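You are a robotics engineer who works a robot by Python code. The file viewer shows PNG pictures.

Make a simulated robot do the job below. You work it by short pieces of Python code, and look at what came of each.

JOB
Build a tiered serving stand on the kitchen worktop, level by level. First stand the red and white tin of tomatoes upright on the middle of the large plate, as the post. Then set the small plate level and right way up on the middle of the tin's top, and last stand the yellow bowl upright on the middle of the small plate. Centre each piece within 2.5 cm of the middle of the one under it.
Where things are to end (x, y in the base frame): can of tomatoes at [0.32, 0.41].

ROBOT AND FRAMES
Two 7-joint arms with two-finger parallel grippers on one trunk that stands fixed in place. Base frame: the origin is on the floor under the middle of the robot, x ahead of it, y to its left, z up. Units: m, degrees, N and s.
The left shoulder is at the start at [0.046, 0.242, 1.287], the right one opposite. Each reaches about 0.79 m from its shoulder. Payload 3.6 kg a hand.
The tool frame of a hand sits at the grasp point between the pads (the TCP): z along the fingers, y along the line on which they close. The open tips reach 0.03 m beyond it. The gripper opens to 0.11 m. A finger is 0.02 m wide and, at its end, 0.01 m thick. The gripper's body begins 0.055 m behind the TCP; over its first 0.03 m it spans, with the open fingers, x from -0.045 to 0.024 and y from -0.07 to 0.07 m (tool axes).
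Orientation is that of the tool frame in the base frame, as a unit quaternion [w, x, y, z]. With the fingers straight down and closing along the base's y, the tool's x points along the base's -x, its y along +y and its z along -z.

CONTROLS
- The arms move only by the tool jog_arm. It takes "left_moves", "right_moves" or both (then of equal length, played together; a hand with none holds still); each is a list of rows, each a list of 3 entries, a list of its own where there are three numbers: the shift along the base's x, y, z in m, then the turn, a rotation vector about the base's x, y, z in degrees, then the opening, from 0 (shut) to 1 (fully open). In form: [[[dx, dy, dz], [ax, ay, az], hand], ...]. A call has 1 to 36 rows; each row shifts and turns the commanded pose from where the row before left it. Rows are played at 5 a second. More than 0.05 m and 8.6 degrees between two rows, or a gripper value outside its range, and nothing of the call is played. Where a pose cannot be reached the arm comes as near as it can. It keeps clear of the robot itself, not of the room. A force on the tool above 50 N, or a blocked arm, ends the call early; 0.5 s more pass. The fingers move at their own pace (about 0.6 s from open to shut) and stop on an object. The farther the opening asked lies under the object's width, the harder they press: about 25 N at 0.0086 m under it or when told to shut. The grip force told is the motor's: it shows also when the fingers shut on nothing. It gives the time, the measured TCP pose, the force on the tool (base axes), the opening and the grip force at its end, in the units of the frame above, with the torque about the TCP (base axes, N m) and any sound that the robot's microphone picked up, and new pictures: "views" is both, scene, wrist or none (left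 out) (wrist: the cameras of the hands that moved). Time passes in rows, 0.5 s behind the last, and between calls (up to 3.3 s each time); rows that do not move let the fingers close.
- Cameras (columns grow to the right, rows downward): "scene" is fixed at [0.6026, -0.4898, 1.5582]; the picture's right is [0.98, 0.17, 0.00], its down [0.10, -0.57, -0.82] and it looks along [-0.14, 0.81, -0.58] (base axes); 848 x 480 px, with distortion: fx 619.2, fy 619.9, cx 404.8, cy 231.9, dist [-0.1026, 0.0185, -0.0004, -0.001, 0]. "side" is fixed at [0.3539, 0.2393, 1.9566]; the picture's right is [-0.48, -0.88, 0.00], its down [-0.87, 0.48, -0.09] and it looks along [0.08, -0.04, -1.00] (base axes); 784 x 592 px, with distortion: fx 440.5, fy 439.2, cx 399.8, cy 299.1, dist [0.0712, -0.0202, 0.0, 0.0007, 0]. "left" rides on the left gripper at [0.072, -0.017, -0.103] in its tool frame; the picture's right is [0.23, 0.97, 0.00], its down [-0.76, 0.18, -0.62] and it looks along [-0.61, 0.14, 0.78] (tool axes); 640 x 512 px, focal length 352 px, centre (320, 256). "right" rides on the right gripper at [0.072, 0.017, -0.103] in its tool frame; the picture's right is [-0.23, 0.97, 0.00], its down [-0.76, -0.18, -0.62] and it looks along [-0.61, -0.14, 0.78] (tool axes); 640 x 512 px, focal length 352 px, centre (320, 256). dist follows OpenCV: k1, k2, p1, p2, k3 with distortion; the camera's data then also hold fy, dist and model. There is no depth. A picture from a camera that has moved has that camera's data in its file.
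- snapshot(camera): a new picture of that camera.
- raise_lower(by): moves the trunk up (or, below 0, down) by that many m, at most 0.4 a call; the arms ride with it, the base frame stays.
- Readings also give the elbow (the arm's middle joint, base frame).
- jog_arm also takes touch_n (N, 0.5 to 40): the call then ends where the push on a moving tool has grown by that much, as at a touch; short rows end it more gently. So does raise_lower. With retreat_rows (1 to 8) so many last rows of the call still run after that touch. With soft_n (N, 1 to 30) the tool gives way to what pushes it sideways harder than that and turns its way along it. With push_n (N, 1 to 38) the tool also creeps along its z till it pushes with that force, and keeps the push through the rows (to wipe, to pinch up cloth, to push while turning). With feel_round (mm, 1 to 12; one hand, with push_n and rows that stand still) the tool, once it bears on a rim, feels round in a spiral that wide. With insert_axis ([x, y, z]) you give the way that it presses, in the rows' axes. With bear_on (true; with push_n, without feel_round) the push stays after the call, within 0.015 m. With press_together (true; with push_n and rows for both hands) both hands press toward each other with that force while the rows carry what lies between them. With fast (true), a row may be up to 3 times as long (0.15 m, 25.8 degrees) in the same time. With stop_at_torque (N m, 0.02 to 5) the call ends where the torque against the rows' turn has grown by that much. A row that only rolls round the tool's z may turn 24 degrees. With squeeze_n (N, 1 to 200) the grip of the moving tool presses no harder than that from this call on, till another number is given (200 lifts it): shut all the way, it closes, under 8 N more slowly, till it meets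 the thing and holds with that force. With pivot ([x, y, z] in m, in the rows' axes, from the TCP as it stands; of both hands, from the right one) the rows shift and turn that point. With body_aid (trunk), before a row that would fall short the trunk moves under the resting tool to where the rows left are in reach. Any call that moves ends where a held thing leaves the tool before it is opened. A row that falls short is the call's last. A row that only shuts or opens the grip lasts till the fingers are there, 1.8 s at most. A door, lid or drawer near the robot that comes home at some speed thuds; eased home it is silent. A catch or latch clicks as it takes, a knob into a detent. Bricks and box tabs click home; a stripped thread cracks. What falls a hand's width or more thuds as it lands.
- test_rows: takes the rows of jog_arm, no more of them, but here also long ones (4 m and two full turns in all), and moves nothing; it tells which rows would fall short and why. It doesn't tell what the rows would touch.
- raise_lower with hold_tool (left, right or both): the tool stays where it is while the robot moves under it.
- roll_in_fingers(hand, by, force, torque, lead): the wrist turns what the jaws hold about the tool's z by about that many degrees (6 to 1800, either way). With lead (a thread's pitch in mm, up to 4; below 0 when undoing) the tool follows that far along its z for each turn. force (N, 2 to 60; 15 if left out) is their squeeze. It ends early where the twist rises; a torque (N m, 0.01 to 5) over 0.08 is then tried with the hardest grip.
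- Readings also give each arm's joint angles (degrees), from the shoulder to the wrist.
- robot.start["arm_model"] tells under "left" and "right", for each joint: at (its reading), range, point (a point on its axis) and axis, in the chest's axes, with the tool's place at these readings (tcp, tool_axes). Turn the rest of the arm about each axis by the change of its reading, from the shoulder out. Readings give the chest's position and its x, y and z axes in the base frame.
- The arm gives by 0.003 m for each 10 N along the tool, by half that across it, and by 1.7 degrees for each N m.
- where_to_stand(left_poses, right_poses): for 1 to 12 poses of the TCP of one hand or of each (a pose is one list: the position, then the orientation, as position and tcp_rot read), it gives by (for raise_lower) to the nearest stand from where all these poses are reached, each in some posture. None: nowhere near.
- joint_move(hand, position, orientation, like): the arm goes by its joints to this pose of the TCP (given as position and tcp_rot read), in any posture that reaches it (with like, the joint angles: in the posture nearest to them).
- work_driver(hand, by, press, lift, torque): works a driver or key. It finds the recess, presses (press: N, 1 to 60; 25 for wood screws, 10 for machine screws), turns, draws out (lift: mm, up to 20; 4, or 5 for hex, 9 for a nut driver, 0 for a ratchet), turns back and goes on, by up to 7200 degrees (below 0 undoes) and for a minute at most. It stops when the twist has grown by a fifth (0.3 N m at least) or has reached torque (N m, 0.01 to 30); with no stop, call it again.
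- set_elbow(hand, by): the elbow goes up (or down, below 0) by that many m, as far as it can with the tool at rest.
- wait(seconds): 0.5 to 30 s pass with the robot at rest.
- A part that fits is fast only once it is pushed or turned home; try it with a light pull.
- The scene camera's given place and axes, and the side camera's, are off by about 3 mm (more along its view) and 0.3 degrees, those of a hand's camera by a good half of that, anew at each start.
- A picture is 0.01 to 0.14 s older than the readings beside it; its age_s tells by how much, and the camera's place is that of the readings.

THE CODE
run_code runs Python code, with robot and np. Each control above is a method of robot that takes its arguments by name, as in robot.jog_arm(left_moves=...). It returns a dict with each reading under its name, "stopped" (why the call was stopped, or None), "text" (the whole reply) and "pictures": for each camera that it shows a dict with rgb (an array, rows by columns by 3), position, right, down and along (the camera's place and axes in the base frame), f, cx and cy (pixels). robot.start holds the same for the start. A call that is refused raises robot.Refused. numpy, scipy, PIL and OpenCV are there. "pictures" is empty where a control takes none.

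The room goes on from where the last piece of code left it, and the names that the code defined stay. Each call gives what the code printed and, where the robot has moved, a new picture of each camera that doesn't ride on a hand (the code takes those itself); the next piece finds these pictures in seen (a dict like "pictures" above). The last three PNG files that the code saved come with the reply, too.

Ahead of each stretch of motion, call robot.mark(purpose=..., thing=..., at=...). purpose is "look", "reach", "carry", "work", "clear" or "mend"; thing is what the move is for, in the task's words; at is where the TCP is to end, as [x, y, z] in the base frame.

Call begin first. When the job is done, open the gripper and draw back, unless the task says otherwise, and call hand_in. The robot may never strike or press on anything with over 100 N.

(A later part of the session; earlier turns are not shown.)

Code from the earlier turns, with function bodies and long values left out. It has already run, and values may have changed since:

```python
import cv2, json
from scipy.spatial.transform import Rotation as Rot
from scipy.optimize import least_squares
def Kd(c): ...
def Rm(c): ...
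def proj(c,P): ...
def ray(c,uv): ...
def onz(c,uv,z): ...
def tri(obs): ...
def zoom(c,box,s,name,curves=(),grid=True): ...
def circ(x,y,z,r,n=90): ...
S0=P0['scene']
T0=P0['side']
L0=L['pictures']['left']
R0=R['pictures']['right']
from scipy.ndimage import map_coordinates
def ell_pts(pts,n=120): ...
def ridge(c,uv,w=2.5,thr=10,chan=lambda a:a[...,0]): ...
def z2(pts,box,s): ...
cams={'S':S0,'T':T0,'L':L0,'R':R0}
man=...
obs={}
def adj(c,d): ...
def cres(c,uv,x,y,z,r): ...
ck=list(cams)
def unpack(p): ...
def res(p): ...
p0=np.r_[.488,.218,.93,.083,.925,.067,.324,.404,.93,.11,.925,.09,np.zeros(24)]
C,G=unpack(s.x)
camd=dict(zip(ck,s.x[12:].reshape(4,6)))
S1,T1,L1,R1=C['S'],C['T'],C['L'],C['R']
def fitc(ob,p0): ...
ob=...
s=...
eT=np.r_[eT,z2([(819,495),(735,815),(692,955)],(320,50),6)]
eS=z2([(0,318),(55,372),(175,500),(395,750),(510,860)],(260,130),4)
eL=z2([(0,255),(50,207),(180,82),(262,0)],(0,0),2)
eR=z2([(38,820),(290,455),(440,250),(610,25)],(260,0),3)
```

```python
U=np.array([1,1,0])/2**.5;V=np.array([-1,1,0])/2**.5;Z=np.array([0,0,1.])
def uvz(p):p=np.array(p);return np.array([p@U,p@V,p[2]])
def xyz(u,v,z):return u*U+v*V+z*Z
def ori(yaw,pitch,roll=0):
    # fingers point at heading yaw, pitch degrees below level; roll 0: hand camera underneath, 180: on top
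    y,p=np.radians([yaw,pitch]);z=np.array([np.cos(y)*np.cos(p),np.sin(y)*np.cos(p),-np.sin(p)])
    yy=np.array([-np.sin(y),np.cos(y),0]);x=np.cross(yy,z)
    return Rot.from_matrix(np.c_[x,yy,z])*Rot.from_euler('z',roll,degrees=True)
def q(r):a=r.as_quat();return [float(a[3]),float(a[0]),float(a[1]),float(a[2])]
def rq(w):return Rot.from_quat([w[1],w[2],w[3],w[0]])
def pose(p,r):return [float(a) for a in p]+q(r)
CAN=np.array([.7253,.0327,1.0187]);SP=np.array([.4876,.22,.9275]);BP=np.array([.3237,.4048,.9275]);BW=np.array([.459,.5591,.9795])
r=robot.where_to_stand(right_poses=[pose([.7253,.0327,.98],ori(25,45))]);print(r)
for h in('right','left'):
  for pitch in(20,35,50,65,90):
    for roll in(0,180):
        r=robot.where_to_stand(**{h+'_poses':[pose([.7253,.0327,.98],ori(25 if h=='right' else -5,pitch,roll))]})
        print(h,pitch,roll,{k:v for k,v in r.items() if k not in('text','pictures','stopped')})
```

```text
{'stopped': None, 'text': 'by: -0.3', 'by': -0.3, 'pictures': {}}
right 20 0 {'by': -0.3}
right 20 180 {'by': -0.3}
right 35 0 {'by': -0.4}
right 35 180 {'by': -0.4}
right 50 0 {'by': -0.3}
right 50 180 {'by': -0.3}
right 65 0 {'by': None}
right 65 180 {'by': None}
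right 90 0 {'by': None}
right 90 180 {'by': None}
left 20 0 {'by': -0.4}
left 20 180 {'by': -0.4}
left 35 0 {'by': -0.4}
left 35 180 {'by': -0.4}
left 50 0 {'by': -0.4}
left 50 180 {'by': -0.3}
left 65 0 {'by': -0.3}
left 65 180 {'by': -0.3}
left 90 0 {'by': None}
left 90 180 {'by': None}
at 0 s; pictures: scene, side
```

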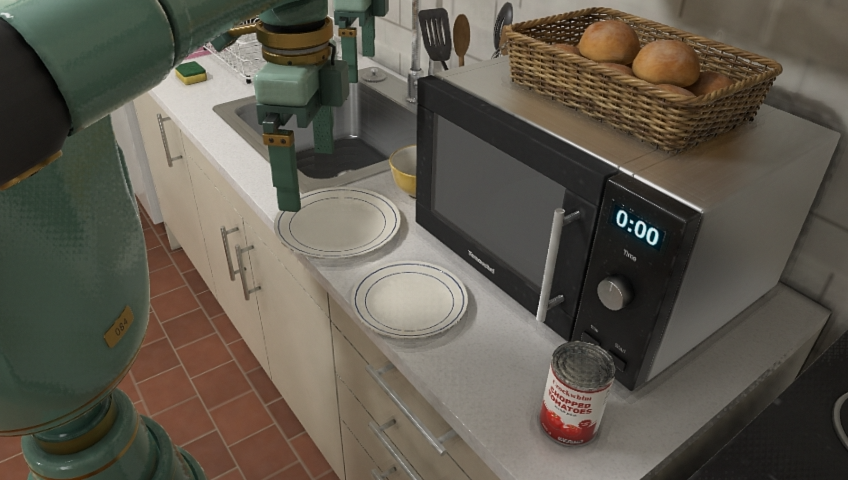

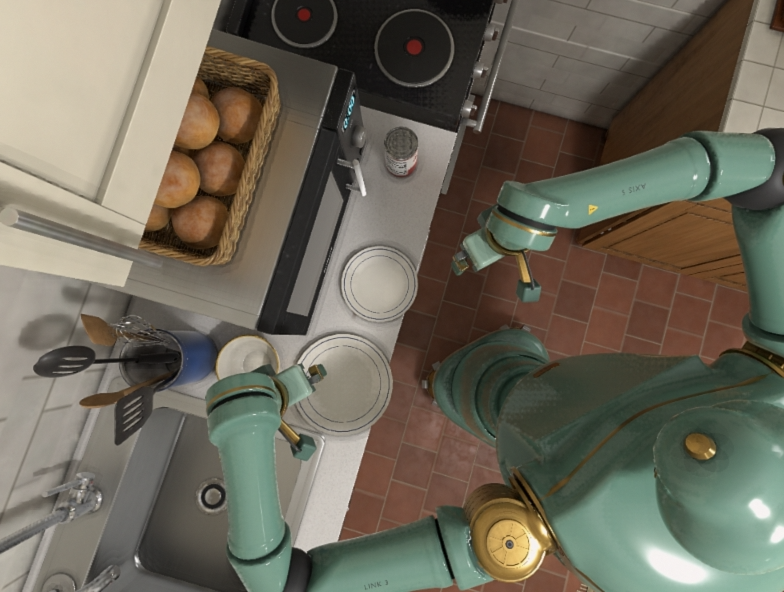

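```python
AM=robot.start['arm_model']
def chest(st): 
    A=np.array(st['chest axes']).T;u,s,vt=np.linalg.svd(A);return np.array(st['chest position']),u@vt
def fk(h,qd,ch):
    m=AM[h];Rr=np.eye(3);t=np.zeros(3);pts=[]
    for i in range(7):
        p=np.array(m['point'][i]);a=np.array(m['axis'][i]);a=a/np.linalg.norm(a)
        pts.append(Rr@p+t)
        Q=Rot.from_rotvec(a*np.radians(qd[i]-m['at'][i])).as_matrix()
        t=Rr@(p-Q@p)+t;Rr=Rr@Q
    tcp=Rr@np.array(m['tcp'])+t;TA=Rr@np.array(m['tool_axes']).T
    c,A=ch
    return A@tcp+c,Rot.from_matrix(A@TA),np.array(pts)@A.T+c
ch0=chest(robot.start)
for h in('left','right'):
    p,r,pts=fk(h,robot.start[h+'_joint angles'],ch0);print(p,np.array(q(r)));print(pts)
def ik(h,p,r,ch,q0,wreg=1e-4):
    lo,hi=np.array(AM[h]['range']).T
    def f(x):
        a,b,_=fk(h,x,ch);return np.r_[(a-p)*100,(b*r.inv()).as_rotvec()*20,(x-q0)*wreg*10]
    s=least_squares(f,np.clip(q0,lo+1.01,hi-1.01),bounds=(lo+1,hi-1),max_nfev=60)
    a,b,pts=fk(h,s.x,ch);return s.x,np.linalg.norm(a-p),np.degrees((b*r.inv()).magnitude()),pts
print(onz(T1,[(430,385),(520,328),(490,440)],.6),onz(T1,[(430,385),(520,328)],.3))
print(onz(S1,[(200,470),(110,400),(20,450)],.6))
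st=robot.start
def rows_to(p0,r0,p1,r1,g,n=1):
    d=(np.array(p1)-p0)/n;w=np.degrees((r1*r0.inv()).as_rotvec())/n
    return [[d.tolist(),w.tolist(),g] for _ in range(n)]
pR=np.array(st['right_position']);rR=rq(st['right_tcp_rot'])
for pitch in(25,40,55):
    print(robot.test_rows(right_moves=rows_to(pR,rR,[.7253,.0327,.99],ori(25,pitch,0),1,3))['text'])
```

```text
[0.3683 0.4414 1.2337] [-0.0001 -0.0013  1.     -0.0001]
[[0.0454 0.1744 1.2877]
 [0.0454 0.2424 1.2876]
 [0.0629 0.3343 1.2864]
 [0.1294 0.5441 1.2968]
 [0.2146 0.5289 1.3398]
 [0.3684 0.4415 1.4238]
 [0.3684 0.4415 1.3688]]
[0.4084 0.0422 1.2628] [ 0.0001 -0.0002  1.     -0.0001]
[[ 0.0454 -0.173   1.2876]
 [ 0.0454 -0.241   1.2876]
 [ 0.1282 -0.2475  1.3309]
 [ 0.324  -0.2337  1.4309]
 [ 0.3682 -0.1493  1.447 ]
 [ 0.4085  0.0423  1.4528]
 [ 0.4084  0.0423  1.3978]]
[[ 0.1831  0.2263  0.6   ]
 [ 0.203  -0.0982  0.6   ]
 [-0.0422  0.1478  0.6   ]] [[ 0.1453  0.2234  0.3   ]
 [ 0.1696 -0.1731  0.3   ]]
[[ 0.1432  0.0652  0.6   ]
 [-0.1005  0.1758  0.6   ]
 [-0.2053  0.0322  0.6   ]]
every row is in reach
right hand would fall short: row 3 (row 3: joint 7 at its end (1 is at the shoulder); short by 0.013 m and 1.0 degrees; the last pose is in reach with the trunk moved by -0.15 m; with body_aid the robot looks for a place from which the rows are in reach)
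right hand would fall short: row 3 (row 3: joint 7 at its end (1 is at the shoulder); short by 0.07 m and 7.0 degrees; the last pose is in reach with the trunk moved by -0.1 m; with body_aid the robot looks for a place from which the rows are in reach)
at 0 s; pictures: scene, side
```

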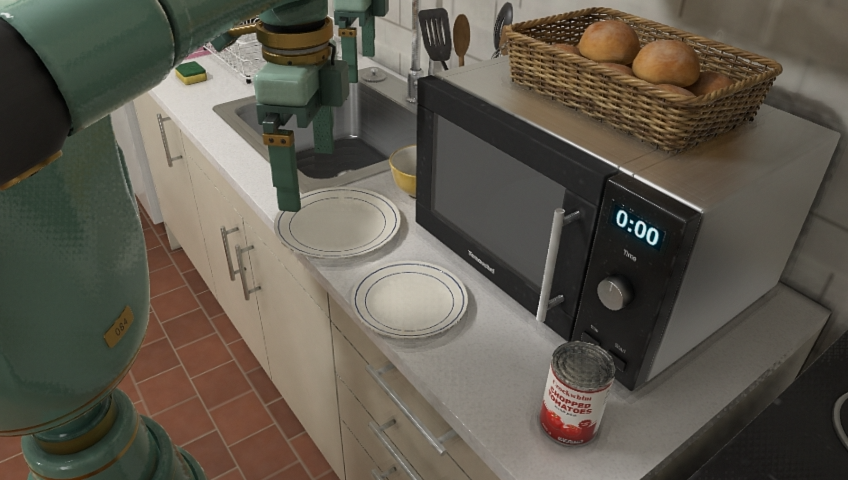

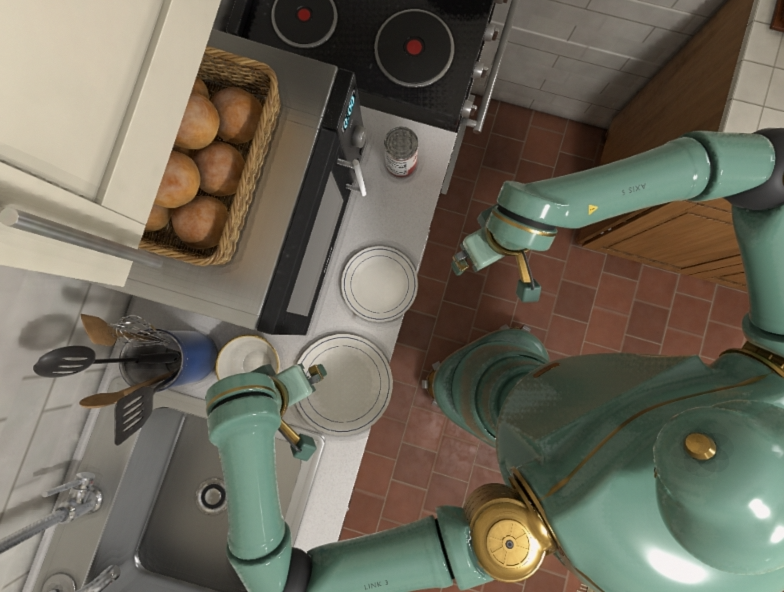

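```python
def sim(h,path,q0,ch):
    out=[];x=np.array(q0,float)
    for p,r in path:
        x,e,a,pts=ik(h,p,r,ch,x,3e-4);out.append((x,e,a,pts))
    return out
def lin(p0,r0,p1,r1,n):
    w=(r1*r0.inv()).as_rotvec();return [(np.array(p0)+(np.array(p1)-p0)*t,Rot.from_rotvec(w*t)*r0) for t in np.linspace(0,1,n+1)[1:]]
def chain(ws,n=6):
    o=[]
    for a,b in zip(ws[:-1],ws[1:]):o+=lin(*a,*b,n)
    return o
def chrows(ws,g=1,n=3):
    o=[]
    for a,b in zip(ws[:-1],ws[1:]):o+=rows_to(np.array(a[0]),a[1],b[0],b[1],g,n)
    return o
pL=np.array(st['left_position']);rL=rq(st['left_tcp_rot'])
np.set_printoptions(precision=3,suppress=True,linewidth=170)
for roll in(90,-90):
    ws=[(pR,rR),(np.array([.37,-.12,1.05]),ori(45,25,roll)),(xyz(.34,-.189,.95),ori(45,19,roll)),(xyz(.40,-.189,.93),ori(45,19,roll)),(xyz(.40,-.189,1.08),ori(55,19,roll)),(np.array([.324,.30,1.05]),ori(90,19,roll))]
    print('roll',roll,np.degrees((ws[1][1]*rR.inv()).magnitude()))
    for x,e,a,pts in sim('right',chain(ws),st['right_joint angles'],ch0)[5::6]:print(x.round(0),round(e,4),round(a,1),pts[3],pts[5])
    print(robot.test_rows(right_moves=chrows(ws))['text'])
for pitch in(30,40):
    ws=[(pL,rL),(np.array([.42,.27,1.15]),ori(-20,60)),(np.array([.60,.06,1.04]),ori(-10,pitch)),(np.array([.7253,.0327,.993]),ori(-10,pitch)),(np.array([.55,.12,1.06]),ori(-15,pitch)),(np.array([.324,.405,1.0]),ori(-30,pitch))]
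    for x,e,a,pts in sim('left',chain(ws),st['left_joint angles'],ch0)[5::6]:print(x.round(0),round(e,4),round(a,1),pts[3],pts[5])
    rw=chrows([(pR,rR),(np.array([.37,-.17,1.05]),ori(45,25,90))]);lw=chrows(ws)
    rw+=[[[0,0,0],[0,0,0],1]]*(len(lw)-len(rw))
    print(robot.test_rows(left_moves=lw,right_moves=rw)['text'])
```

```text
roll 90 77.66432753965304
[   2.   45.  -27.  141. -163.   52.  -93.] 0.0001 0.0 [ 0.064 -0.453  1.058] [ 0.248 -0.242  1.13 ]
[ -16.  -22.  -24.  105. -163.   42. -160.] 0.0031 2.3 [-0.028 -0.113  1.011] [ 0.247 -0.025  1.002]
[  -4.  -22.  -26.   89. -163.   33. -150.] 0.003 2.3 [ 0.033 -0.112  1.002] [0.291 0.017 0.983]
[  30.    4.  -50.  107. -163.   53. -106.] 0.0109 8.5 [ 0.2   -0.242  1.015] [ 0.344 -0.019  1.13 ]
[  44.  -11.  -71.   83. -135.   41. -121.] 0.0 0.0 [ 0.247 -0.154  1.064] [0.324 0.12  1.112]
right hand would fall short: row 4, 5, 6, 7, 8, 9, 10, 11, 12, 13, 14, 15 (row 4: joint 5 at its end (1 is at the shoulder); short by 0.052 m and 1.0 degrees; another posture of the arm reaches the last pose; with body_aid the robot looks for a place from which the rows are in reach)
roll -90 142.40124961232775
[ 131.   35. -146.  136. -163.   29. -171.] 0.0486 26.6 [ 0.273 -0.406  1.426] [ 0.314 -0.197  1.23 ]
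[ 110.  -22. -138.  103. -163.   58. -160.] 0.0354 28.8 [ 0.323 -0.106  1.344] [0.277 0.058 1.11 ]
[ 100.  -22. -139.   86. -163.   49. -166.] 0.0303 25.8 [ 0.328 -0.106  1.294] [0.324 0.087 1.078]
[ 116.   -5. -125.  105. -163.   38. -171.] 0.0237 18.5 [ 0.338 -0.192  1.389] [0.339 0.038 1.213]
[ 100.  -22. -122.   74. -163.   -7. -171.] 0.019 15.1 [ 0.326 -0.101  1.301] [0.353 0.15  1.159]
right hand would fall short: row 2, 3, 4, 5, 6, 7, 8, 9, 10, 11, 12, 13, 14, 15 (row 2: joint 4, 5 at its end (1 is at the shoulder); short by 0.006 m and 3.0 degrees; another posture of the arm reaches the last pose; with body_aid the robot looks for a place from which the rows are in reach)
[  61.   69.  -46.  133.  102. -100.   69.] 0.0 0.0 [0.166 0.526 1.232] [0.331 0.303 1.315]
[ 53.  21. -64.  95.  25. -75.  80.] 0.0 0.0 [0.281 0.33  1.101] [0.438 0.089 1.135]
[ 66.  -0. -70.  40.  20. -38.  67.] 0.0 0.0 [0.326 0.215 1.151] [0.563 0.061 1.088]
[ 51.  37. -63. 113.  31. -74.  79.] 0.0 0.0 [0.248 0.412 1.119] [0.391 0.163 1.155]
[ 23. 104. -77. 125. -90. -28. 171.] 0.0041 2.4 [0.036 0.552 1.336] [0.179 0.476 1.096]
every row is in reach
[  61.   69.  -46.  133.  102. -100.   69.] 0.0 0.0 [0.166 0.526 1.232] [0.331 0.303 1.315]
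[ 58.  20. -64.  92.  41. -83.  78.] 0.0 0.0 [0.297 0.323 1.12 ] [0.457 0.085 1.162]
[ 70.  -4. -68.  32.  39. -44.  51.] 0.0 0.0 [0.333 0.194 1.173] [0.582 0.058 1.115]
[ 55.  35. -62. 111.  48. -83.  76.] 0.0 0.0 [0.264 0.403 1.13 ] [0.409 0.158 1.182]
[ 56. 106. -98. 126.   6.   3.  60.] 0.0 0.0 [-0.001  0.551  1.319] [0.198 0.478 1.122]
every row is in reach
at 0 s; pictures: scene, side
```

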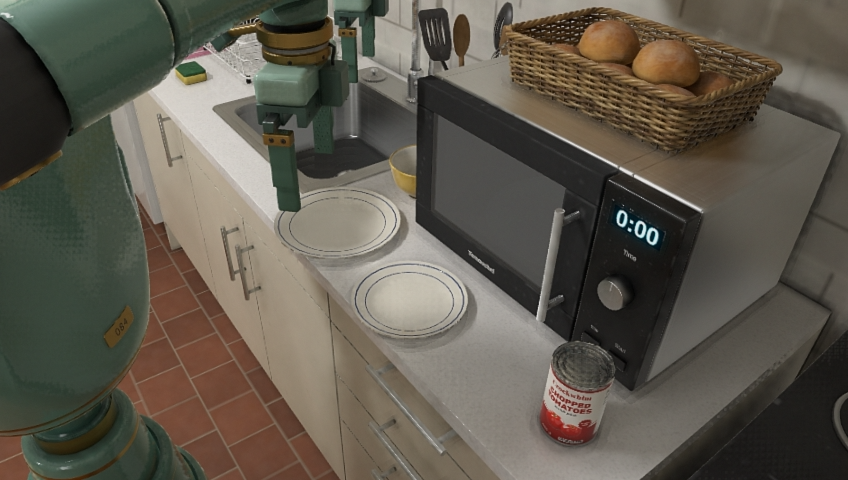

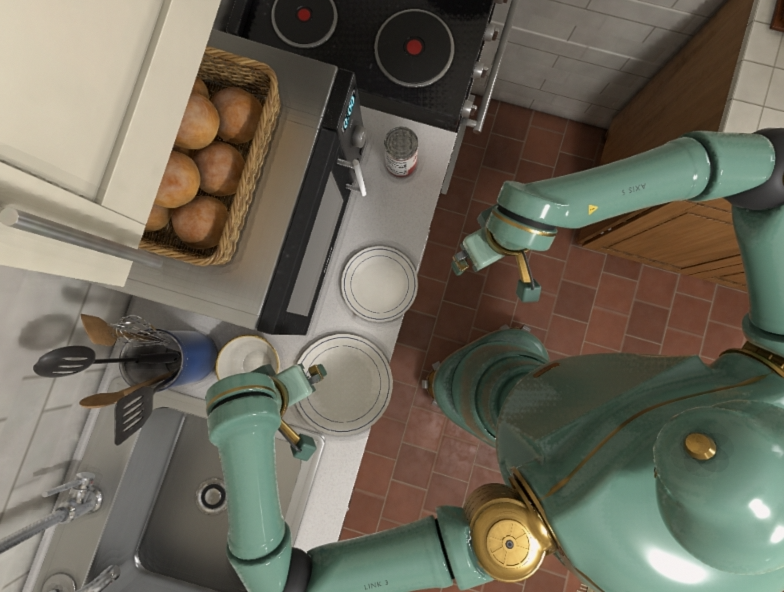

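```python
rng=np.random.default_rng(0)
def allik(h,p,r,ch,n=40):
    lo,hi=np.array(AM[h]['range']).T;S=[]
    for i in range(n):
        x,e,a,pts=ik(h,p,r,ch,rng.uniform(lo+10,hi-10),1e-5)
        if e<5e-4 and a<.3:S.append((x,pts))
    return S
for name,p,hd in(('grasp',xyz(.40,-.189,.93),45),('place',np.array([.324,.305,1.045]),90)):
  for roll in(90,-90):
    S=allik('right',p,ori(hd,19,roll),ch0,30);print(name,roll)
    for x,pts in sorted(S,key=lambda s:(np.sign(s[0][5]),s[1][3][2]))[::2]:print('  ',x.round(0),pts[3])
for z in(1.0,1.1,1.2,1.3):print(z,onz(T1,[(497,420),(520,375),(580,355),(700,355),(510,480)],z)[:,:2].ravel())
```

```text
grasp 90
   [ 13.  -2. -52.  90.  -2. -32. 115.] [ 0.112 -0.206  0.983]
   [ -4. -22. -27.  90.  26. -34.  56.] [ 0.033 -0.112  1.002]
   [ 28.   6. -71.  90. -14. -38. 152.] [ 0.181 -0.246  1.005]
   [  55.    7. -104.   90.  -14.  -54. -162.] [ 0.285 -0.252  1.086]
   [ 46.   9. -93.  90. 139.  49. -22.] [ 0.253 -0.258  1.053]
grasp -90
   [   1.  -14.  -36.   90.   17.  -32. -105.] [ 0.055 -0.148  0.989]
   [  -1.  -18.  -32.   90.   21.  -33. -114.] [ 0.044 -0.132  0.994]
   [ 23.   4. -65.  90. -11. -36. -39.] [ 0.159 -0.236  0.996]
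   [ 46.   8. -93.  90. -16. -49.   4.] [ 0.255 -0.258  1.055]
   [  58.    6. -107.   90.  -13.  -56.   22.] [ 0.293 -0.248  1.095]
   [ 12.  -3. -51.  90. 163.  32.  96.] [ 0.108 -0.203  0.983]
   [ 17.   1. -57.  90. 157.  33. 109.] [ 0.131 -0.22   0.987]
   [ 33.   7. -77.  90. 144.  41. 140.] [ 0.202 -0.253  1.016]
   [ 48.   8. -95.  90. 138.  50. 160.] [ 0.259 -0.258  1.059]
place 90
   [ 25. -22. -51.  81.  63. -61.  64.] [ 0.163 -0.103  1.032]
   [ 37. -15. -64.  81.  66. -48.  73.] [ 0.218 -0.137  1.047]
   [ 59.  -9. -88.  81.  64. -24.  93.] [ 0.295 -0.163  1.115]
   [  74.  -11. -104.   81.   34.  -10.  134.] [ 0.326 -0.156  1.177]
   [  76.  -11. -106.   81.   24.   -9.  146.] [ 0.328 -0.153  1.185]
   [  86.  -15. -117.   81.  -39.  -12. -135.] [ 0.335 -0.134  1.235]
   [  55.   -9.  -84.   81. -129.   28. -106.] [ 0.284 -0.161  1.101]
   [  64.   -9.  -93.   81. -130.   19.  -89.] [ 0.307 -0.162  1.134]
   [  74.  -11. -104.   81. -151.   10.  -52.] [ 0.326 -0.156  1.177]
   [  76.  -11. -106.   81. -163.    9.  -36.] [ 0.329 -0.153  1.187]
place -90
   [ 57.  -9. -86.  81.  65. -26. -89.] [ 0.289 -0.162  1.107]
   [  74.  -11. -104.   81.   33.  -10.  -44.] [ 0.326 -0.155  1.178]
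   [  79.  -12. -109.   81.    0.   -8.   -6.] [ 0.332 -0.148  1.201]
   [  83.  -14. -114.   81.  -26.  -10.   26.] [ 0.334 -0.141  1.219]
   [  41.  -13.  -68.   81. -136.   44.   53.] [ 0.233 -0.144  1.056]
   [  83.  -14. -113.   81.  151.   10. -161.] [ 0.334 -0.142  1.218]
1.0 [ 0.103  0.142  0.161  0.052  0.138 -0.08   0.022 -0.296 -0.014  0.179]
1.1 [ 0.129  0.152  0.181  0.072  0.16  -0.047  0.057 -0.24   0.025  0.185]
1.2 [ 0.156  0.162  0.201  0.091  0.183 -0.013  0.092 -0.184  0.063  0.192]
1.3 [ 0.182  0.172  0.222  0.111  0.206  0.02   0.126 -0.128  0.102  0.198]
at 0 s; pictures: none, as the robot has not moved
```

```python
pW=np.array([.40,-.10,.98]);rW=ori(45,19,-90)
qW,e,a,pts=ik('right',pW,rW,ch0,np.array([35,35,-70,110,-10,-30,-20.]),1e-4);print(qW.round(0),e,a,pts[3],pts[5])
q0=np.array(st['right_joint angles'])
for t in np.linspace(0,1,11):
    p,r,pts=fk('right',q0+(qW-q0)*t,ch0);print(round(t,1),p,uvz(p),'cam',p+r.apply([.072,.017,-.103]),'el',pts[3])
print('cabinet right',onz(T1,[(730,125),(750,20),(784,130)],.9),onz(T1,[(580,245)],0))
print('stove handle',onz(T1,[(478,130),(515,0)],.8))
```

```text
[ 29.  54. -68. 124. -12. -27. -18.] 6.729353721763532e-07 8.35144622426346e-05 [ 0.141 -0.477  1.105] [ 0.273 -0.227  1.042]
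0.0 [0.408 0.042 1.263] [ 0.319 -0.259  1.263] cam [0.336 0.059 1.366] el [ 0.324 -0.234  1.431]
0.1 [0.4   0.057 1.223] [ 0.323 -0.242  1.223] cam [0.347 0.057 1.339] el [ 0.343 -0.261  1.385]
0.2 [0.387 0.071 1.196] [ 0.324 -0.223  1.196] cam [0.358 0.053 1.318] el [ 0.351 -0.288  1.336]
0.3 [0.377 0.081 1.18 ] [ 0.324 -0.209  1.18 ] cam [0.373 0.044 1.301] el [ 0.35  -0.315  1.288]
0.4 [0.375 0.084 1.171] [ 0.325 -0.206  1.171] cam [0.394 0.027 1.283] el [ 0.339 -0.341  1.241]
0.5 [0.382 0.078 1.161] [ 0.325 -0.215  1.161] cam [0.418 0.002 1.256] el [ 0.318 -0.367  1.199]
0.6 [0.396 0.061 1.146] [ 0.323 -0.237  1.146] cam [ 0.44  -0.034  1.218] el [ 0.29  -0.391  1.163]
0.7 [0.411 0.033 1.119] [ 0.314 -0.268  1.119] cam [ 0.452 -0.077  1.169] el [ 0.256 -0.415  1.134]
0.8 [ 0.421 -0.005  1.081] [ 0.295 -0.301  1.081] cam [ 0.447 -0.125  1.11 ] el [ 0.219 -0.437  1.115]
0.9 [ 0.419 -0.05   1.033] [ 0.261 -0.331  1.033] cam [ 0.423 -0.175  1.051] el [ 0.179 -0.458  1.105]
1.0 [ 0.4  -0.1   0.98] [ 0.212 -0.354  0.98 ] cam [ 0.378 -0.224  0.997] el [ 0.141 -0.477  1.105]
cabinet right [[ 0.424 -0.7    0.9  ]
 [ 0.625 -0.874  0.9  ]
 [ 0.352 -0.8    0.9  ]] [[ 0.331 -0.664 -0.   ]]
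stove handle [[ 0.743 -0.214  0.8  ]
 [ 1.008 -0.474  0.8  ]]
at 0 s; pictures: none, as the robot has not moved
```

```python
def show(r):
    global st
    st=r;print(r['text'])
robot.mark(purpose='reach',thing='small plate',at=pW.tolist())
show(robot.joint_move(hand='right',position=pW.tolist(),orientation=q(rW),like=qW.round(1).tolist()))
R2=robot.snapshot(camera='right')['pictures']['right'];zoom(R2,(0,0,640,400),2,'a.png')
```

```text
time_s: 3.2
left_position: [0.3698, 0.4401, 1.232]
left_tcp_rot: [0.0, 0.0, 1.0, 0.0]
left_ft_force: [0.1, -0.2, -0.2]
left_torque: [0.0, 0.01, -0.04]
left_opening: 0.1099
left_gripper_force: 0.1
left_joint angles: [90.1, 79.2, -59.7, 107.3, 163.5, -154.7, 95.6]
left_elbow: [0.1315, 0.5425, 1.2969]
right_position: [0.3997, -0.1011, 0.9791]
right_tcp_rot: [-0.537, 0.751, -0.314, 0.221]
right_ft_force: [0.0, 0.3, -0.5]
right_torque: [0.01, 0.03, 0.04]
right_opening: 0.11
right_gripper_force: 0.0
right_joint angles: [28.1, 53.6, -68.0, 123.7, -11.6, -26.7, -18.4]
right_elbow: [0.1414, -0.4783, 1.1029]
trunk travel left (down, up): [-0.402, 0.361]
chest position: [0.0262, 0.0004, 1.2884]
chest axes: [[0.9974, 0.0, -0.0719], [0.0, 1.0, -0.0001], [0.0719, 0.0001, 0.9974]]
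at 3 s; pictures: scene, side, a.png
```

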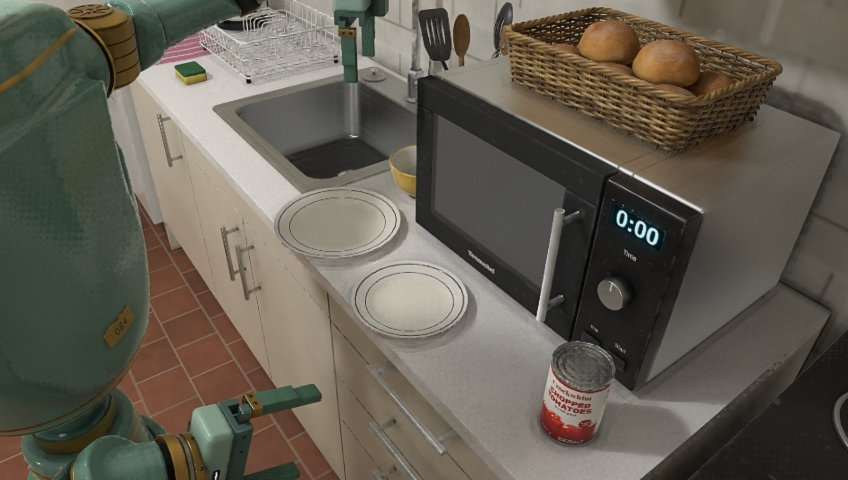

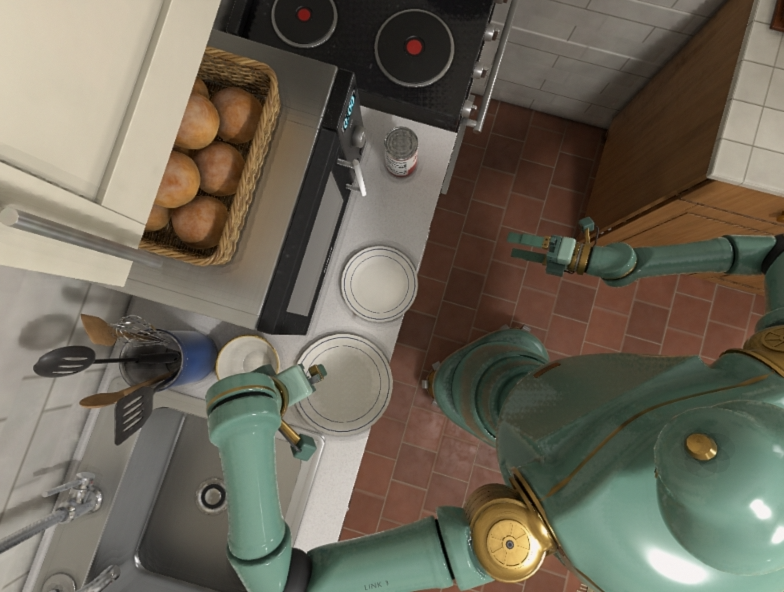

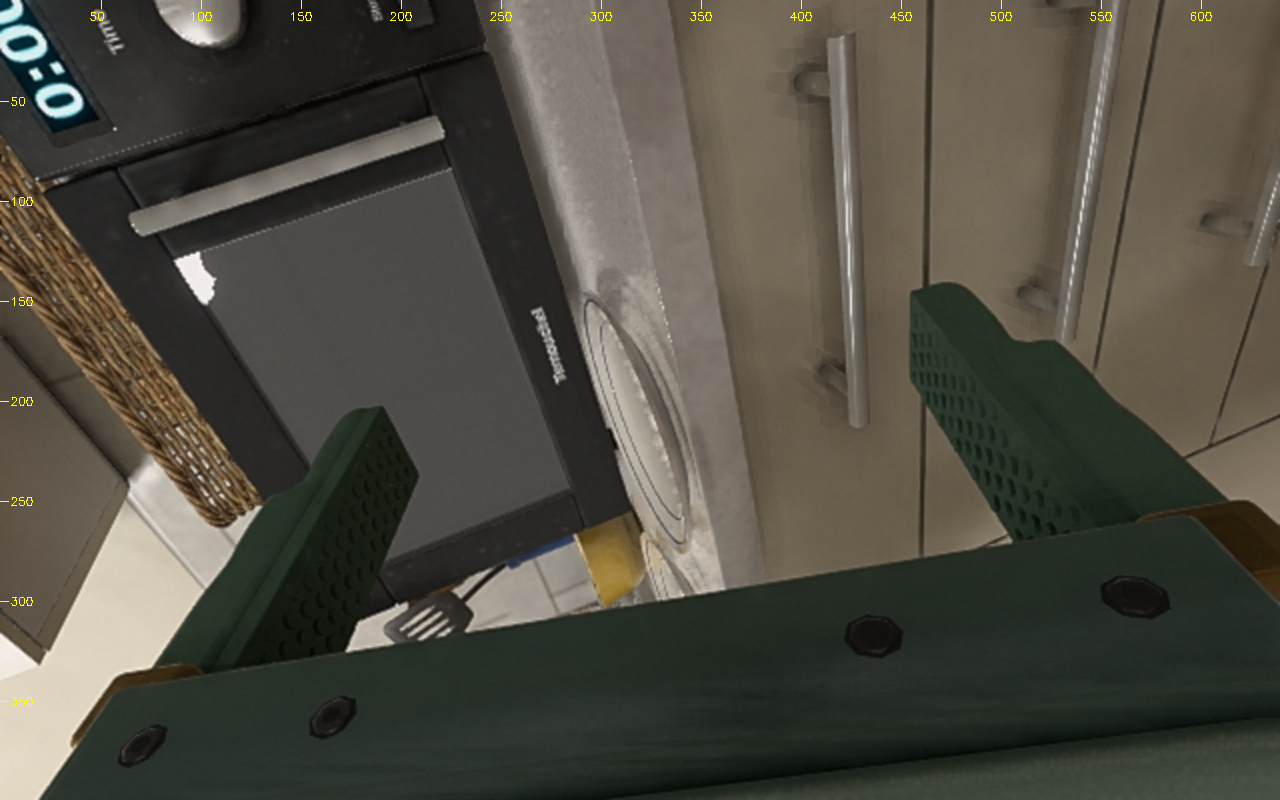

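```python
def handadj(c,c0,d):
    # carry the mount correction found in view c0 over to view c
    Q=Rm(c).T@Rm(c0);return adj(c,np.r_[Q@d[:3],Q@d[3:]])
R2a=handadj(R2,R0,camd['R'])
def line(a,b,n=60):return np.array(a)+(np.array(b)-a)*np.linspace(0,1,n)[:,None]
zoom(R2a,(270,130,400,310),6,'a.png',[circ(*G['so'],40),circ(*G['si'],40),circ(SP[0],SP[1],.9272,.0897,40),line(xyz(.4247,-.45,.907),xyz(.4247,.1,.907))])
zoom(R2a,(270,130,400,310),6,'b.png')
e=z2([(604,30),(630,150),(660,290),(722,580)],(0,0),2)
print([uvz(p) for p in onz(R2a,e,.907)],[uvz(p) for p in onz(R2a,e,.905)])
```

```text
[array([ 0.428, -0.405,  0.907]), array([ 0.43 , -0.361,  0.907]), array([ 0.432, -0.297,  0.907]), array([ 0.442, -0.087,  0.907])] [array([ 0.435, -0.405,  0.905]), array([ 0.437, -0.36 ,  0.905]), array([ 0.44 , -0.294,  0.905]), array([ 0.45 , -0.08 ,  0.905])]
at 3 s; pictures: a.png, b.png
```

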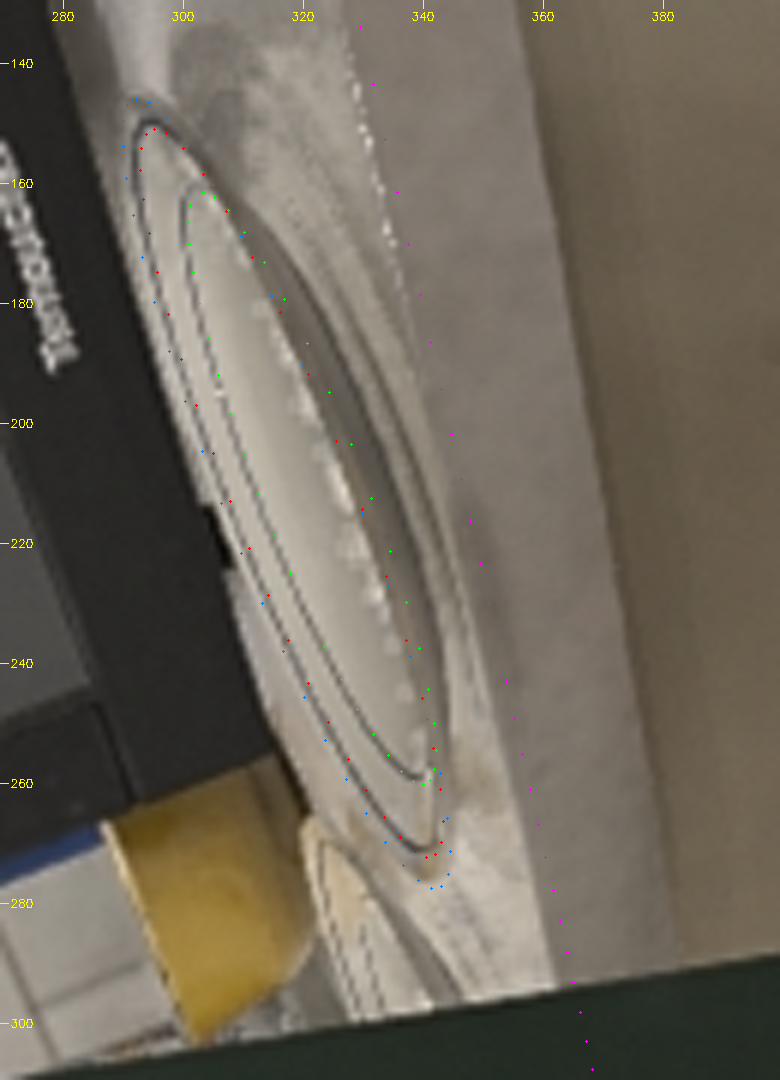

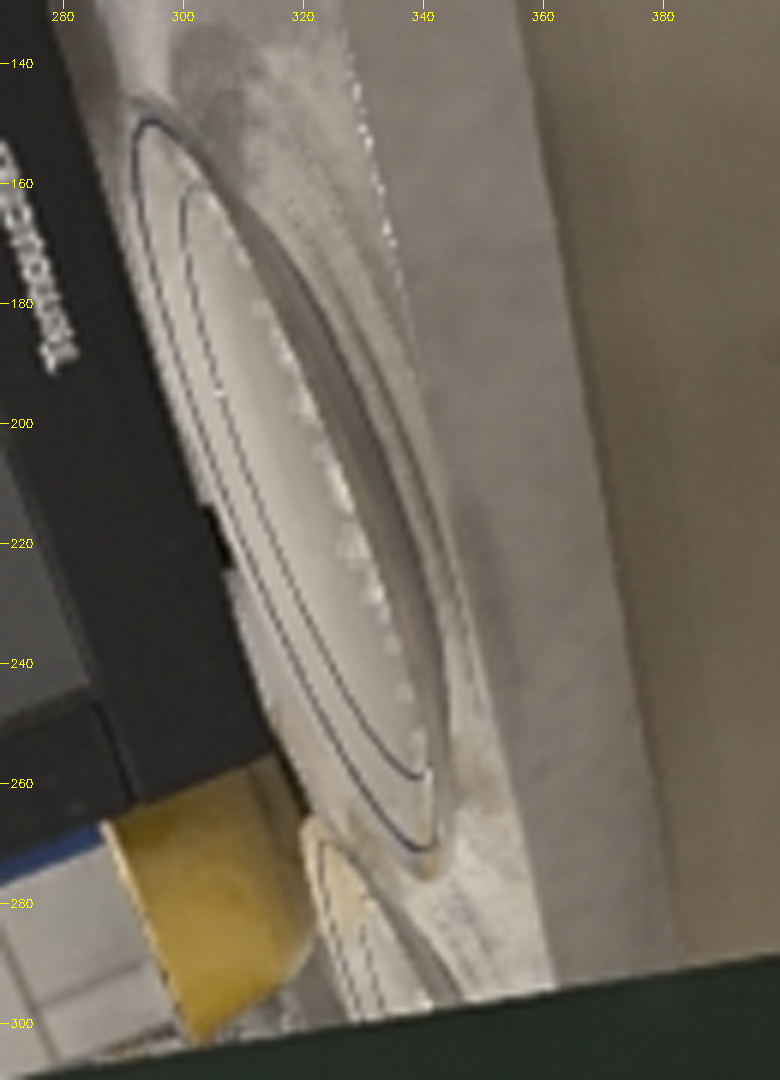

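```python
from scipy.interpolate import CubicSpline,PchipInterpolator
from scipy.spatial.transform import RotationSpline
ZW=.909
cmd={'left':(np.array([.37,.4403,1.232]),rq([0,0,1,0])),'right':(pW.copy(),rW)}
def plan(ws,step=.035,ang=6.5,n=None,ramp=.25):
    P=np.array([w[0] for w in ws],float);Rs=Rot.concatenate([w[1] for w in ws])
    d=[max(np.linalg.norm(P[i+1]-P[i])/step,np.degrees((Rs[i+1]*Rs[i].inv()).magnitude())/ang,1e-3) for i in range(len(P)-1)]
    s=np.r_[0,np.cumsum(d)];fp=PchipInterpolator(s,P)
    fw=PchipInterpolator(s,(Rs*Rs[0].inv()).as_rotvec())
    ss=np.linspace(0,s[-1],400);PP=fp(ss);RR=Rot.from_rotvec(fw(ss))*Rs[0]
    c=np.r_[0,np.cumsum(np.maximum(np.linalg.norm(np.diff(PP,axis=0),axis=1)/step,np.degrees((RR[1:]*RR[:-1].inv()).magnitude())/ang)+1e-9)]
    if n is None:n=max(2,int(np.ceil(c[-1]/(1-ramp))))
    t=np.linspace(0,1,1001);v=np.minimum(1,np.minimum(t,1-t)/ramp) if ramp>0 else np.ones_like(t);F=np.r_[0,np.cumsum((v[1:]+v[:-1])/2)];F/=F[-1]
    sk=np.interp(np.interp(np.linspace(0,1,n+1),t,F)*c[-1],c,ss)
    return [(fp(a),Rot.from_rotvec(fw(a))*Rs[0]) for a in sk]
def torows(path,g):
    n=len(path)-1;g=np.broadcast_to(g,(n,))
    return [[(b[0]-a[0]).tolist(),np.degrees((b[1]*a[1].inv()).as_rotvec()).tolist(),float(k)] for a,b,k in zip(path[:-1],path[1:],g)]
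def box(x,y,z,n=4):return np.array(np.meshgrid(np.linspace(*x,n),np.linspace(*y,n),np.linspace(*z,n))).reshape(3,-1).T
def handpts(h,o):
    sy=-1 if h=='left' else 1;P=[]
    for s_ in(1,-1):
        P+= [box((-.01,.01),(s_*o/2,s_*(o/2+.01)),(0,.03),3),box((-.012,.012),(s_*o/2,s_*(o/2+.018)),(-.055,0),3)]
    P+=[box((-.045,.024),(-.07,.07),(-.085,-.055))]
    for z in(-.1,-.135,-.19,-.23):P.append(circ(0,0,z,.055,12))
    P.append(box((-.025,.025),(-.025,.025),(-.035,.015),3)+[.075,.017*sy,-.103])
    return np.vstack(P)
def dbox(Q,lo,hi):
    d=np.maximum(np.array(lo)-Q,Q-np.array(hi));return np.linalg.norm(np.maximum(d,0),axis=1)+np.minimum(d.max(1),0)
def dcyl(P,c,r,z0,z1):
    d=np.c_[np.linalg.norm(P[:,:2]-np.array(c)[:2],axis=1)-r,np.maximum(z0-P[:,2],P[:,2]-z1)];return np.linalg.norm(np.maximum(d,0),axis=1)+np.minimum(d.max(1),0)
things={'can':(CAN,.037,ZW,1.019),'small':(SP,.09,ZW,.928),'large':(BP,.115,ZW,.928),'bowl':(BW,.068,ZW,.98)}
def clear(P):
    Q=np.c_[P@U,P@V,P[:,2]]
    o={'top':dbox(Q,(.4247,-.62,0),(1.1,1.5,ZW)),'mw':dbox(Q,(.631,-.511,ZW),(1,-.0256,1.197)),'basket':dbox(Q,(.70,-.44,1.19),(1,-.1,1.3)),
       'handle':dbox(Q,(.583,-.38,.966),(.63,-.364,1.15)),'knob':dbox(Q,(.606,-.48,1.045),(.63,-.436,1.09)),'keys':dbox(Q,(.622,-.5,.94),(.63,-.41,.99)),
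       'crock':dcyl(P,xyz(.875,.085,0),.062,ZW,1.08),'tools':dbox(Q,(.785,.0,1.06),(1,.21,1.27))}
    for k,v in things.items():o[k]=dcyl(P,*v)
    return {k:v.min() for k,v in o.items()}
def check(h,path,o,extra=None):
    H=handpts(h,o) if extra is None else extra
    cs=[clear(p+r.apply(H)) for p,r in path]
    print({k:(round(float(min(c[k] for c in cs)),3),int(np.argmin([c[k] for c in cs]))) for k in cs[0] if min(c[k] for c in cs)<.12})
rC=ori(-10,35);dC=np.array([np.cos(np.radians(-10)),np.sin(np.radians(-10)),0])
gC=np.array([.7253,.0327,.992]);preC=gC-.085*dC+[0,0,.02]
path=plan([cmd['left'],(np.array([.41,.27,1.16]),ori(-10,66)),(np.array([.52,.10,1.07]),ori(-10,43)),(preC,rC)])
print(len(path));check('left',path,.11);check('left',plan([(preC,rC),(gC,rC)]),.11)
for x,e,a,pts in sim('left',path,st['left_joint angles'],ch0)[::3]:print(x.round(0),round(e,4),round(a,1),pts[3],pts[5])
print(robot.test_rows(left_moves=torows(path,1)+torows(plan([(preC,rC),(gC,rC)]),1))['text'])
```

```text
23
{'top': (0.072, 22), 'mw': (0.057, 6), 'handle': (0.032, 22), 'knob': (0.07, 22), 'keys': (0.065, 22), 'can': (0.041, 22), 'small': (0.076, 22)}
{'top': (0.052, 4), 'mw': (0.024, 4), 'handle': (0.028, 1), 'knob': (0.024, 4), 'keys': (0.015, 4), 'can': (0.015, 4), 'small': (0.076, 0)}
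[  90.   79.  -60.  107.  163. -154.   95.] 0.0 0.0 [0.131 0.544 1.296] [0.37  0.44  1.422]
[  84.   79.  -55.  113.  154. -144.   90.] 0.0 0.0 [0.132 0.544 1.29 ] [0.361 0.416 1.412]
[  74.   74.  -49.  126.  132. -124.   84.] 0.0 0.0 [0.151 0.537 1.269] [0.342 0.347 1.375]
[  66.   61.  -50.  134.  107. -116.   91.] 0.0 0.0 [0.203 0.506 1.224] [0.333 0.266 1.321]
[  60.   45.  -56.  130.   79. -113.   96.] 0.0 0.0 [0.252 0.445 1.166] [0.346 0.188 1.262]
[  57.   31.  -63.  116.   52. -100.   90.] 0.0 0.0 [0.276 0.382 1.128] [0.384 0.123 1.199]
[ 59.  21. -68.  93.  36. -79.  82.] 0.0 0.0 [0.296 0.331 1.122] [0.448 0.086 1.145]
[ 61.  16. -70.  79.  31. -67.  78.] 0.0 0.0 [0.308 0.303 1.127] [0.486 0.075 1.122]
every row is in reach
at 3 s; pictures: scene, side
```

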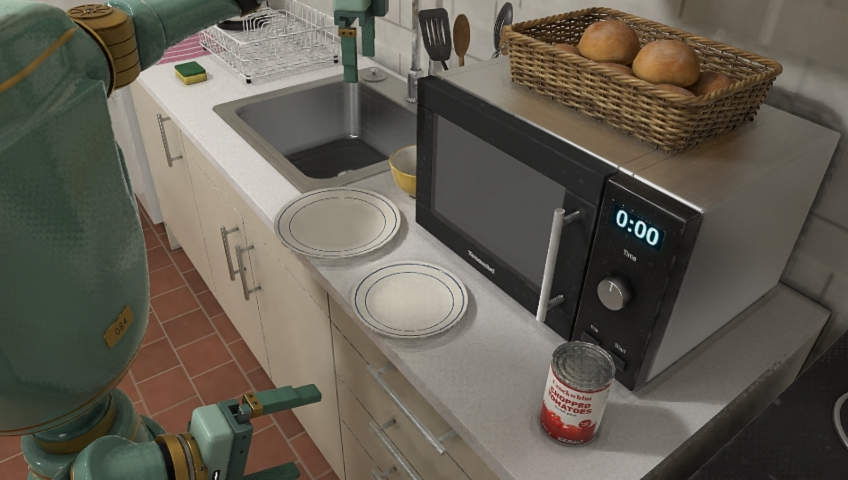

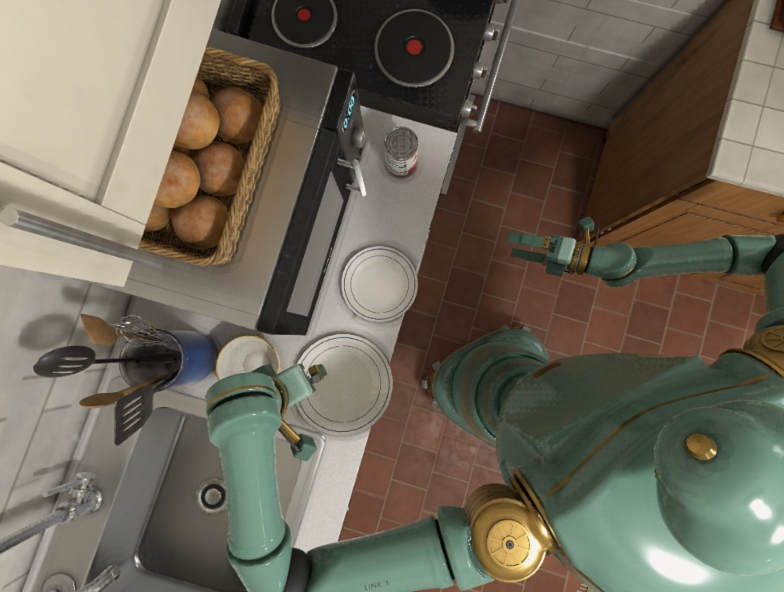

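```python
def go(h,path,g,**kw):
    rows=torows(path,g)
    r=robot.jog_arm(**{h+'_moves':rows},**kw);show(r)
    cmd[h]=path[-1] if not r['stopped'] else (np.array(r[h+'_position']),rq(r[h+'_tcp_rot']))
    return r
def hand(h):
    c=robot.snapshot(camera=h)['pictures'][h]
    return handadj(c,L0,camd['L']) if h=='left' else handadj(c,R0,camd['R'])
def fixed():
    return adj(robot.snapshot(camera='scene')['pictures']['scene'],camd['S']),adj(robot.snapshot(camera='side')['pictures']['side'],camd['T'])
hd=-6;rC=ori(hd,35);dC=np.array([np.cos(np.radians(hd)),np.sin(np.radians(hd)),0])
gC=np.array([.7253,.0327,.992]);preC=gC-.085*dC+[0,0,.02]
path=plan([cmd['left'],(np.array([.41,.27,1.16]),ori(hd,66)),(np.array([.52,.10,1.07]),ori(hd,43)),(preC,rC)])
check('left',plan([(preC,rC),(gC,rC)]),.102)
t=robot.test_rows(left_moves=torows(path,1)+torows(plan([(preC,rC),(gC,rC)]),1))['text'];print(t)
assert t.startswith('every')
robot.mark(purpose='reach',thing='red and white tin of tomatoes',at=gC.tolist())
go('left',path,.93)
L2=hand('left');zoom(L2,(0,0,640,400),2,'a.png',[circ(*CAN,.037),circ(CAN[0],CAN[1],ZW,.037)])
```

```text
{'top': (0.052, 4), 'mw': (0.029, 4), 'handle': (0.036, 3), 'knob': (0.028, 4), 'keys': (0.02, 4), 'can': (0.014, 4), 'small': (0.087, 0)}
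every row is in reach
time_s: 8.4
left_position: [0.6412, 0.0407, 1.0143]
left_tcp_rot: [0.46, 0.046, 0.886, -0.024]
left_ft_force: [0.3, 0.0, -0.3]
left_torque: [0.01, -0.01, 0.03]
left_opening: 0.102
left_gripper_force: 0.0
left_joint angles: [62.9, 14.1, -73.2, 77.6, 30.4, -71.7, 85.5]
left_elbow: [0.3165, 0.2909, 1.1312]
right_position: [0.4001, -0.1007, 0.9788]
right_tcp_rot: [-0.536, 0.752, -0.314, 0.222]
right_ft_force: [-0.3, 0.4, -0.1]
right_torque: [0.02, 0.0, -0.01]
right_opening: 0.11
right_gripper_force: 0.0
right_joint angles: [28.3, 53.7, -68.1, 123.8, -11.3, -26.9, -18.5]
right_elbow: [0.1414, -0.4783, 1.1029]
left joints allow a turn about the tool's z of: [310.0, -130.0]
trunk travel left (down, up): [-0.402, 0.361]
chest position: [0.0264, 0.0002, 1.2879]
chest axes: [[0.9974, 0.0, -0.0722], [0.0, 1.0, 0.0001], [0.0722, -0.0001, 0.9974]]
at 8 s; pictures: scene, side, a.png
```

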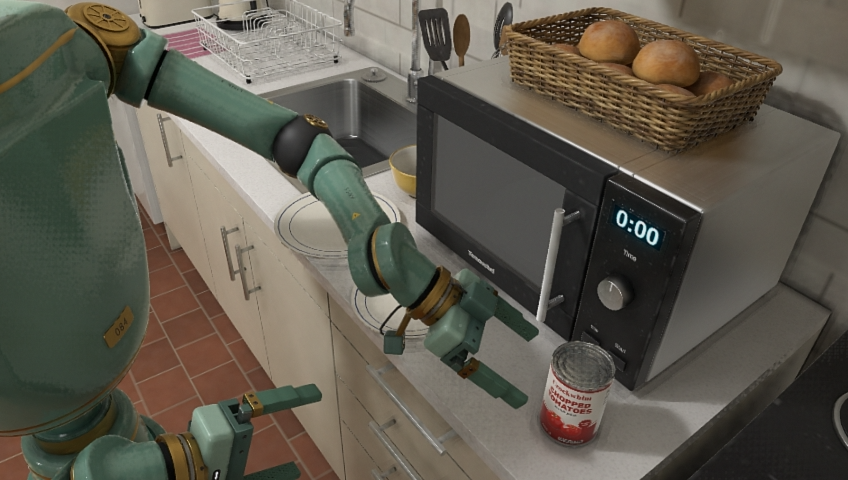

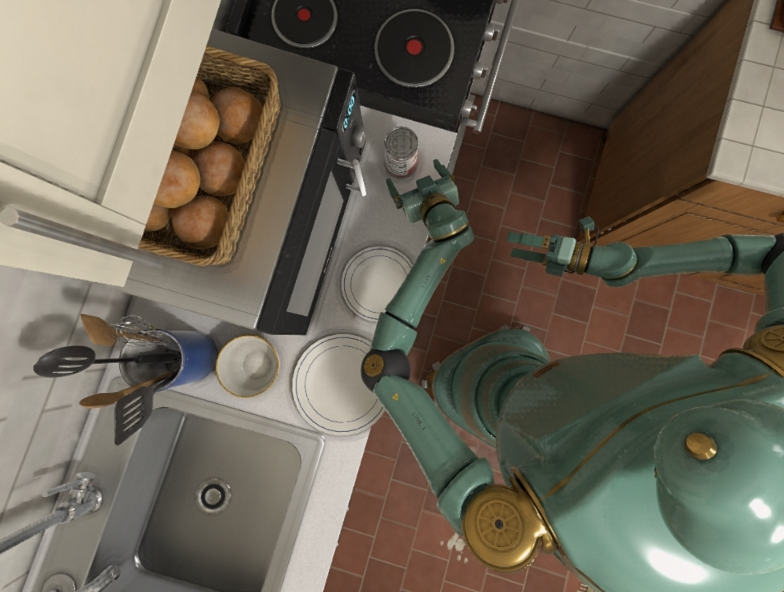

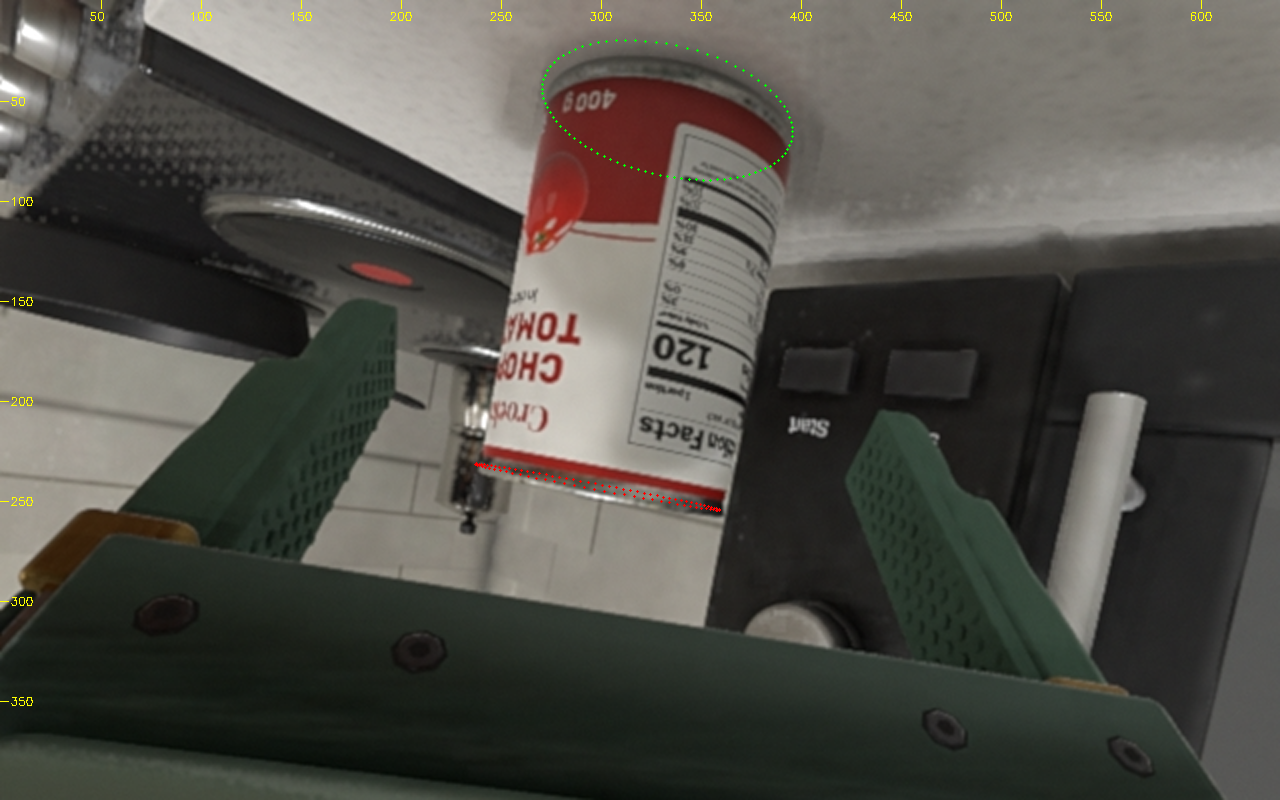

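```python
gC=np.array([.7255,.0335,.991])
path=plan([cmd['left'],(gC,rC)],step=.02)
path+= [path[-1]]*2
g=[.93]*(len(path)-2)+[0]
go('left',path,g)
L3=hand('left');zoom(L3,(0,0,640,400),2,'a.png',[circ(*CAN,.037)])
```

```text
time_s: 11.3
left_position: [0.724, 0.0334, 0.9931]
left_tcp_rot: [0.461, 0.048, 0.886, -0.023]
left_ft_force: [1.4, -0.2, 2.0]
left_mean force: [0.39, -0.28, 0.5]
left_torque: [-0.01, -0.02, 0.01]
left_opening: 0.0748
left_gripper_force: 25.6
left_joint angles: [70.2, -1.2, -76.3, 38.4, 30.7, -45.3, 70.3]
left_elbow: [0.3326, 0.2092, 1.169]
right_position: [0.4001, -0.1008, 0.9788]
right_tcp_rot: [-0.536, 0.752, -0.314, 0.222]
right_ft_force: [-0.1, -0.6, -0.3]
right_mean force: [-0.12, -0.02, 0.06]
right_torque: [0.02, -0.02, -0.03]
right_opening: 0.11
right_gripper_force: 0.1
right_joint angles: [28.4, 53.7, -68.1, 123.9, -11.3, -27.0, -18.5]
right_elbow: [0.1401, -0.4797, 1.1033]
left joints allow a turn about the tool's z of: [270.0, -150.0]
trunk travel left (down, up): [-0.402, 0.361]
chest position: [0.0258, -0.0, 1.2882]
chest axes: [[0.9974, -0.0001, -0.0725], [0.0001, 1.0, 0.0002], [0.0725, -0.0003, 0.9974]]
at 11 s; pictures: scene, side, a.png
```

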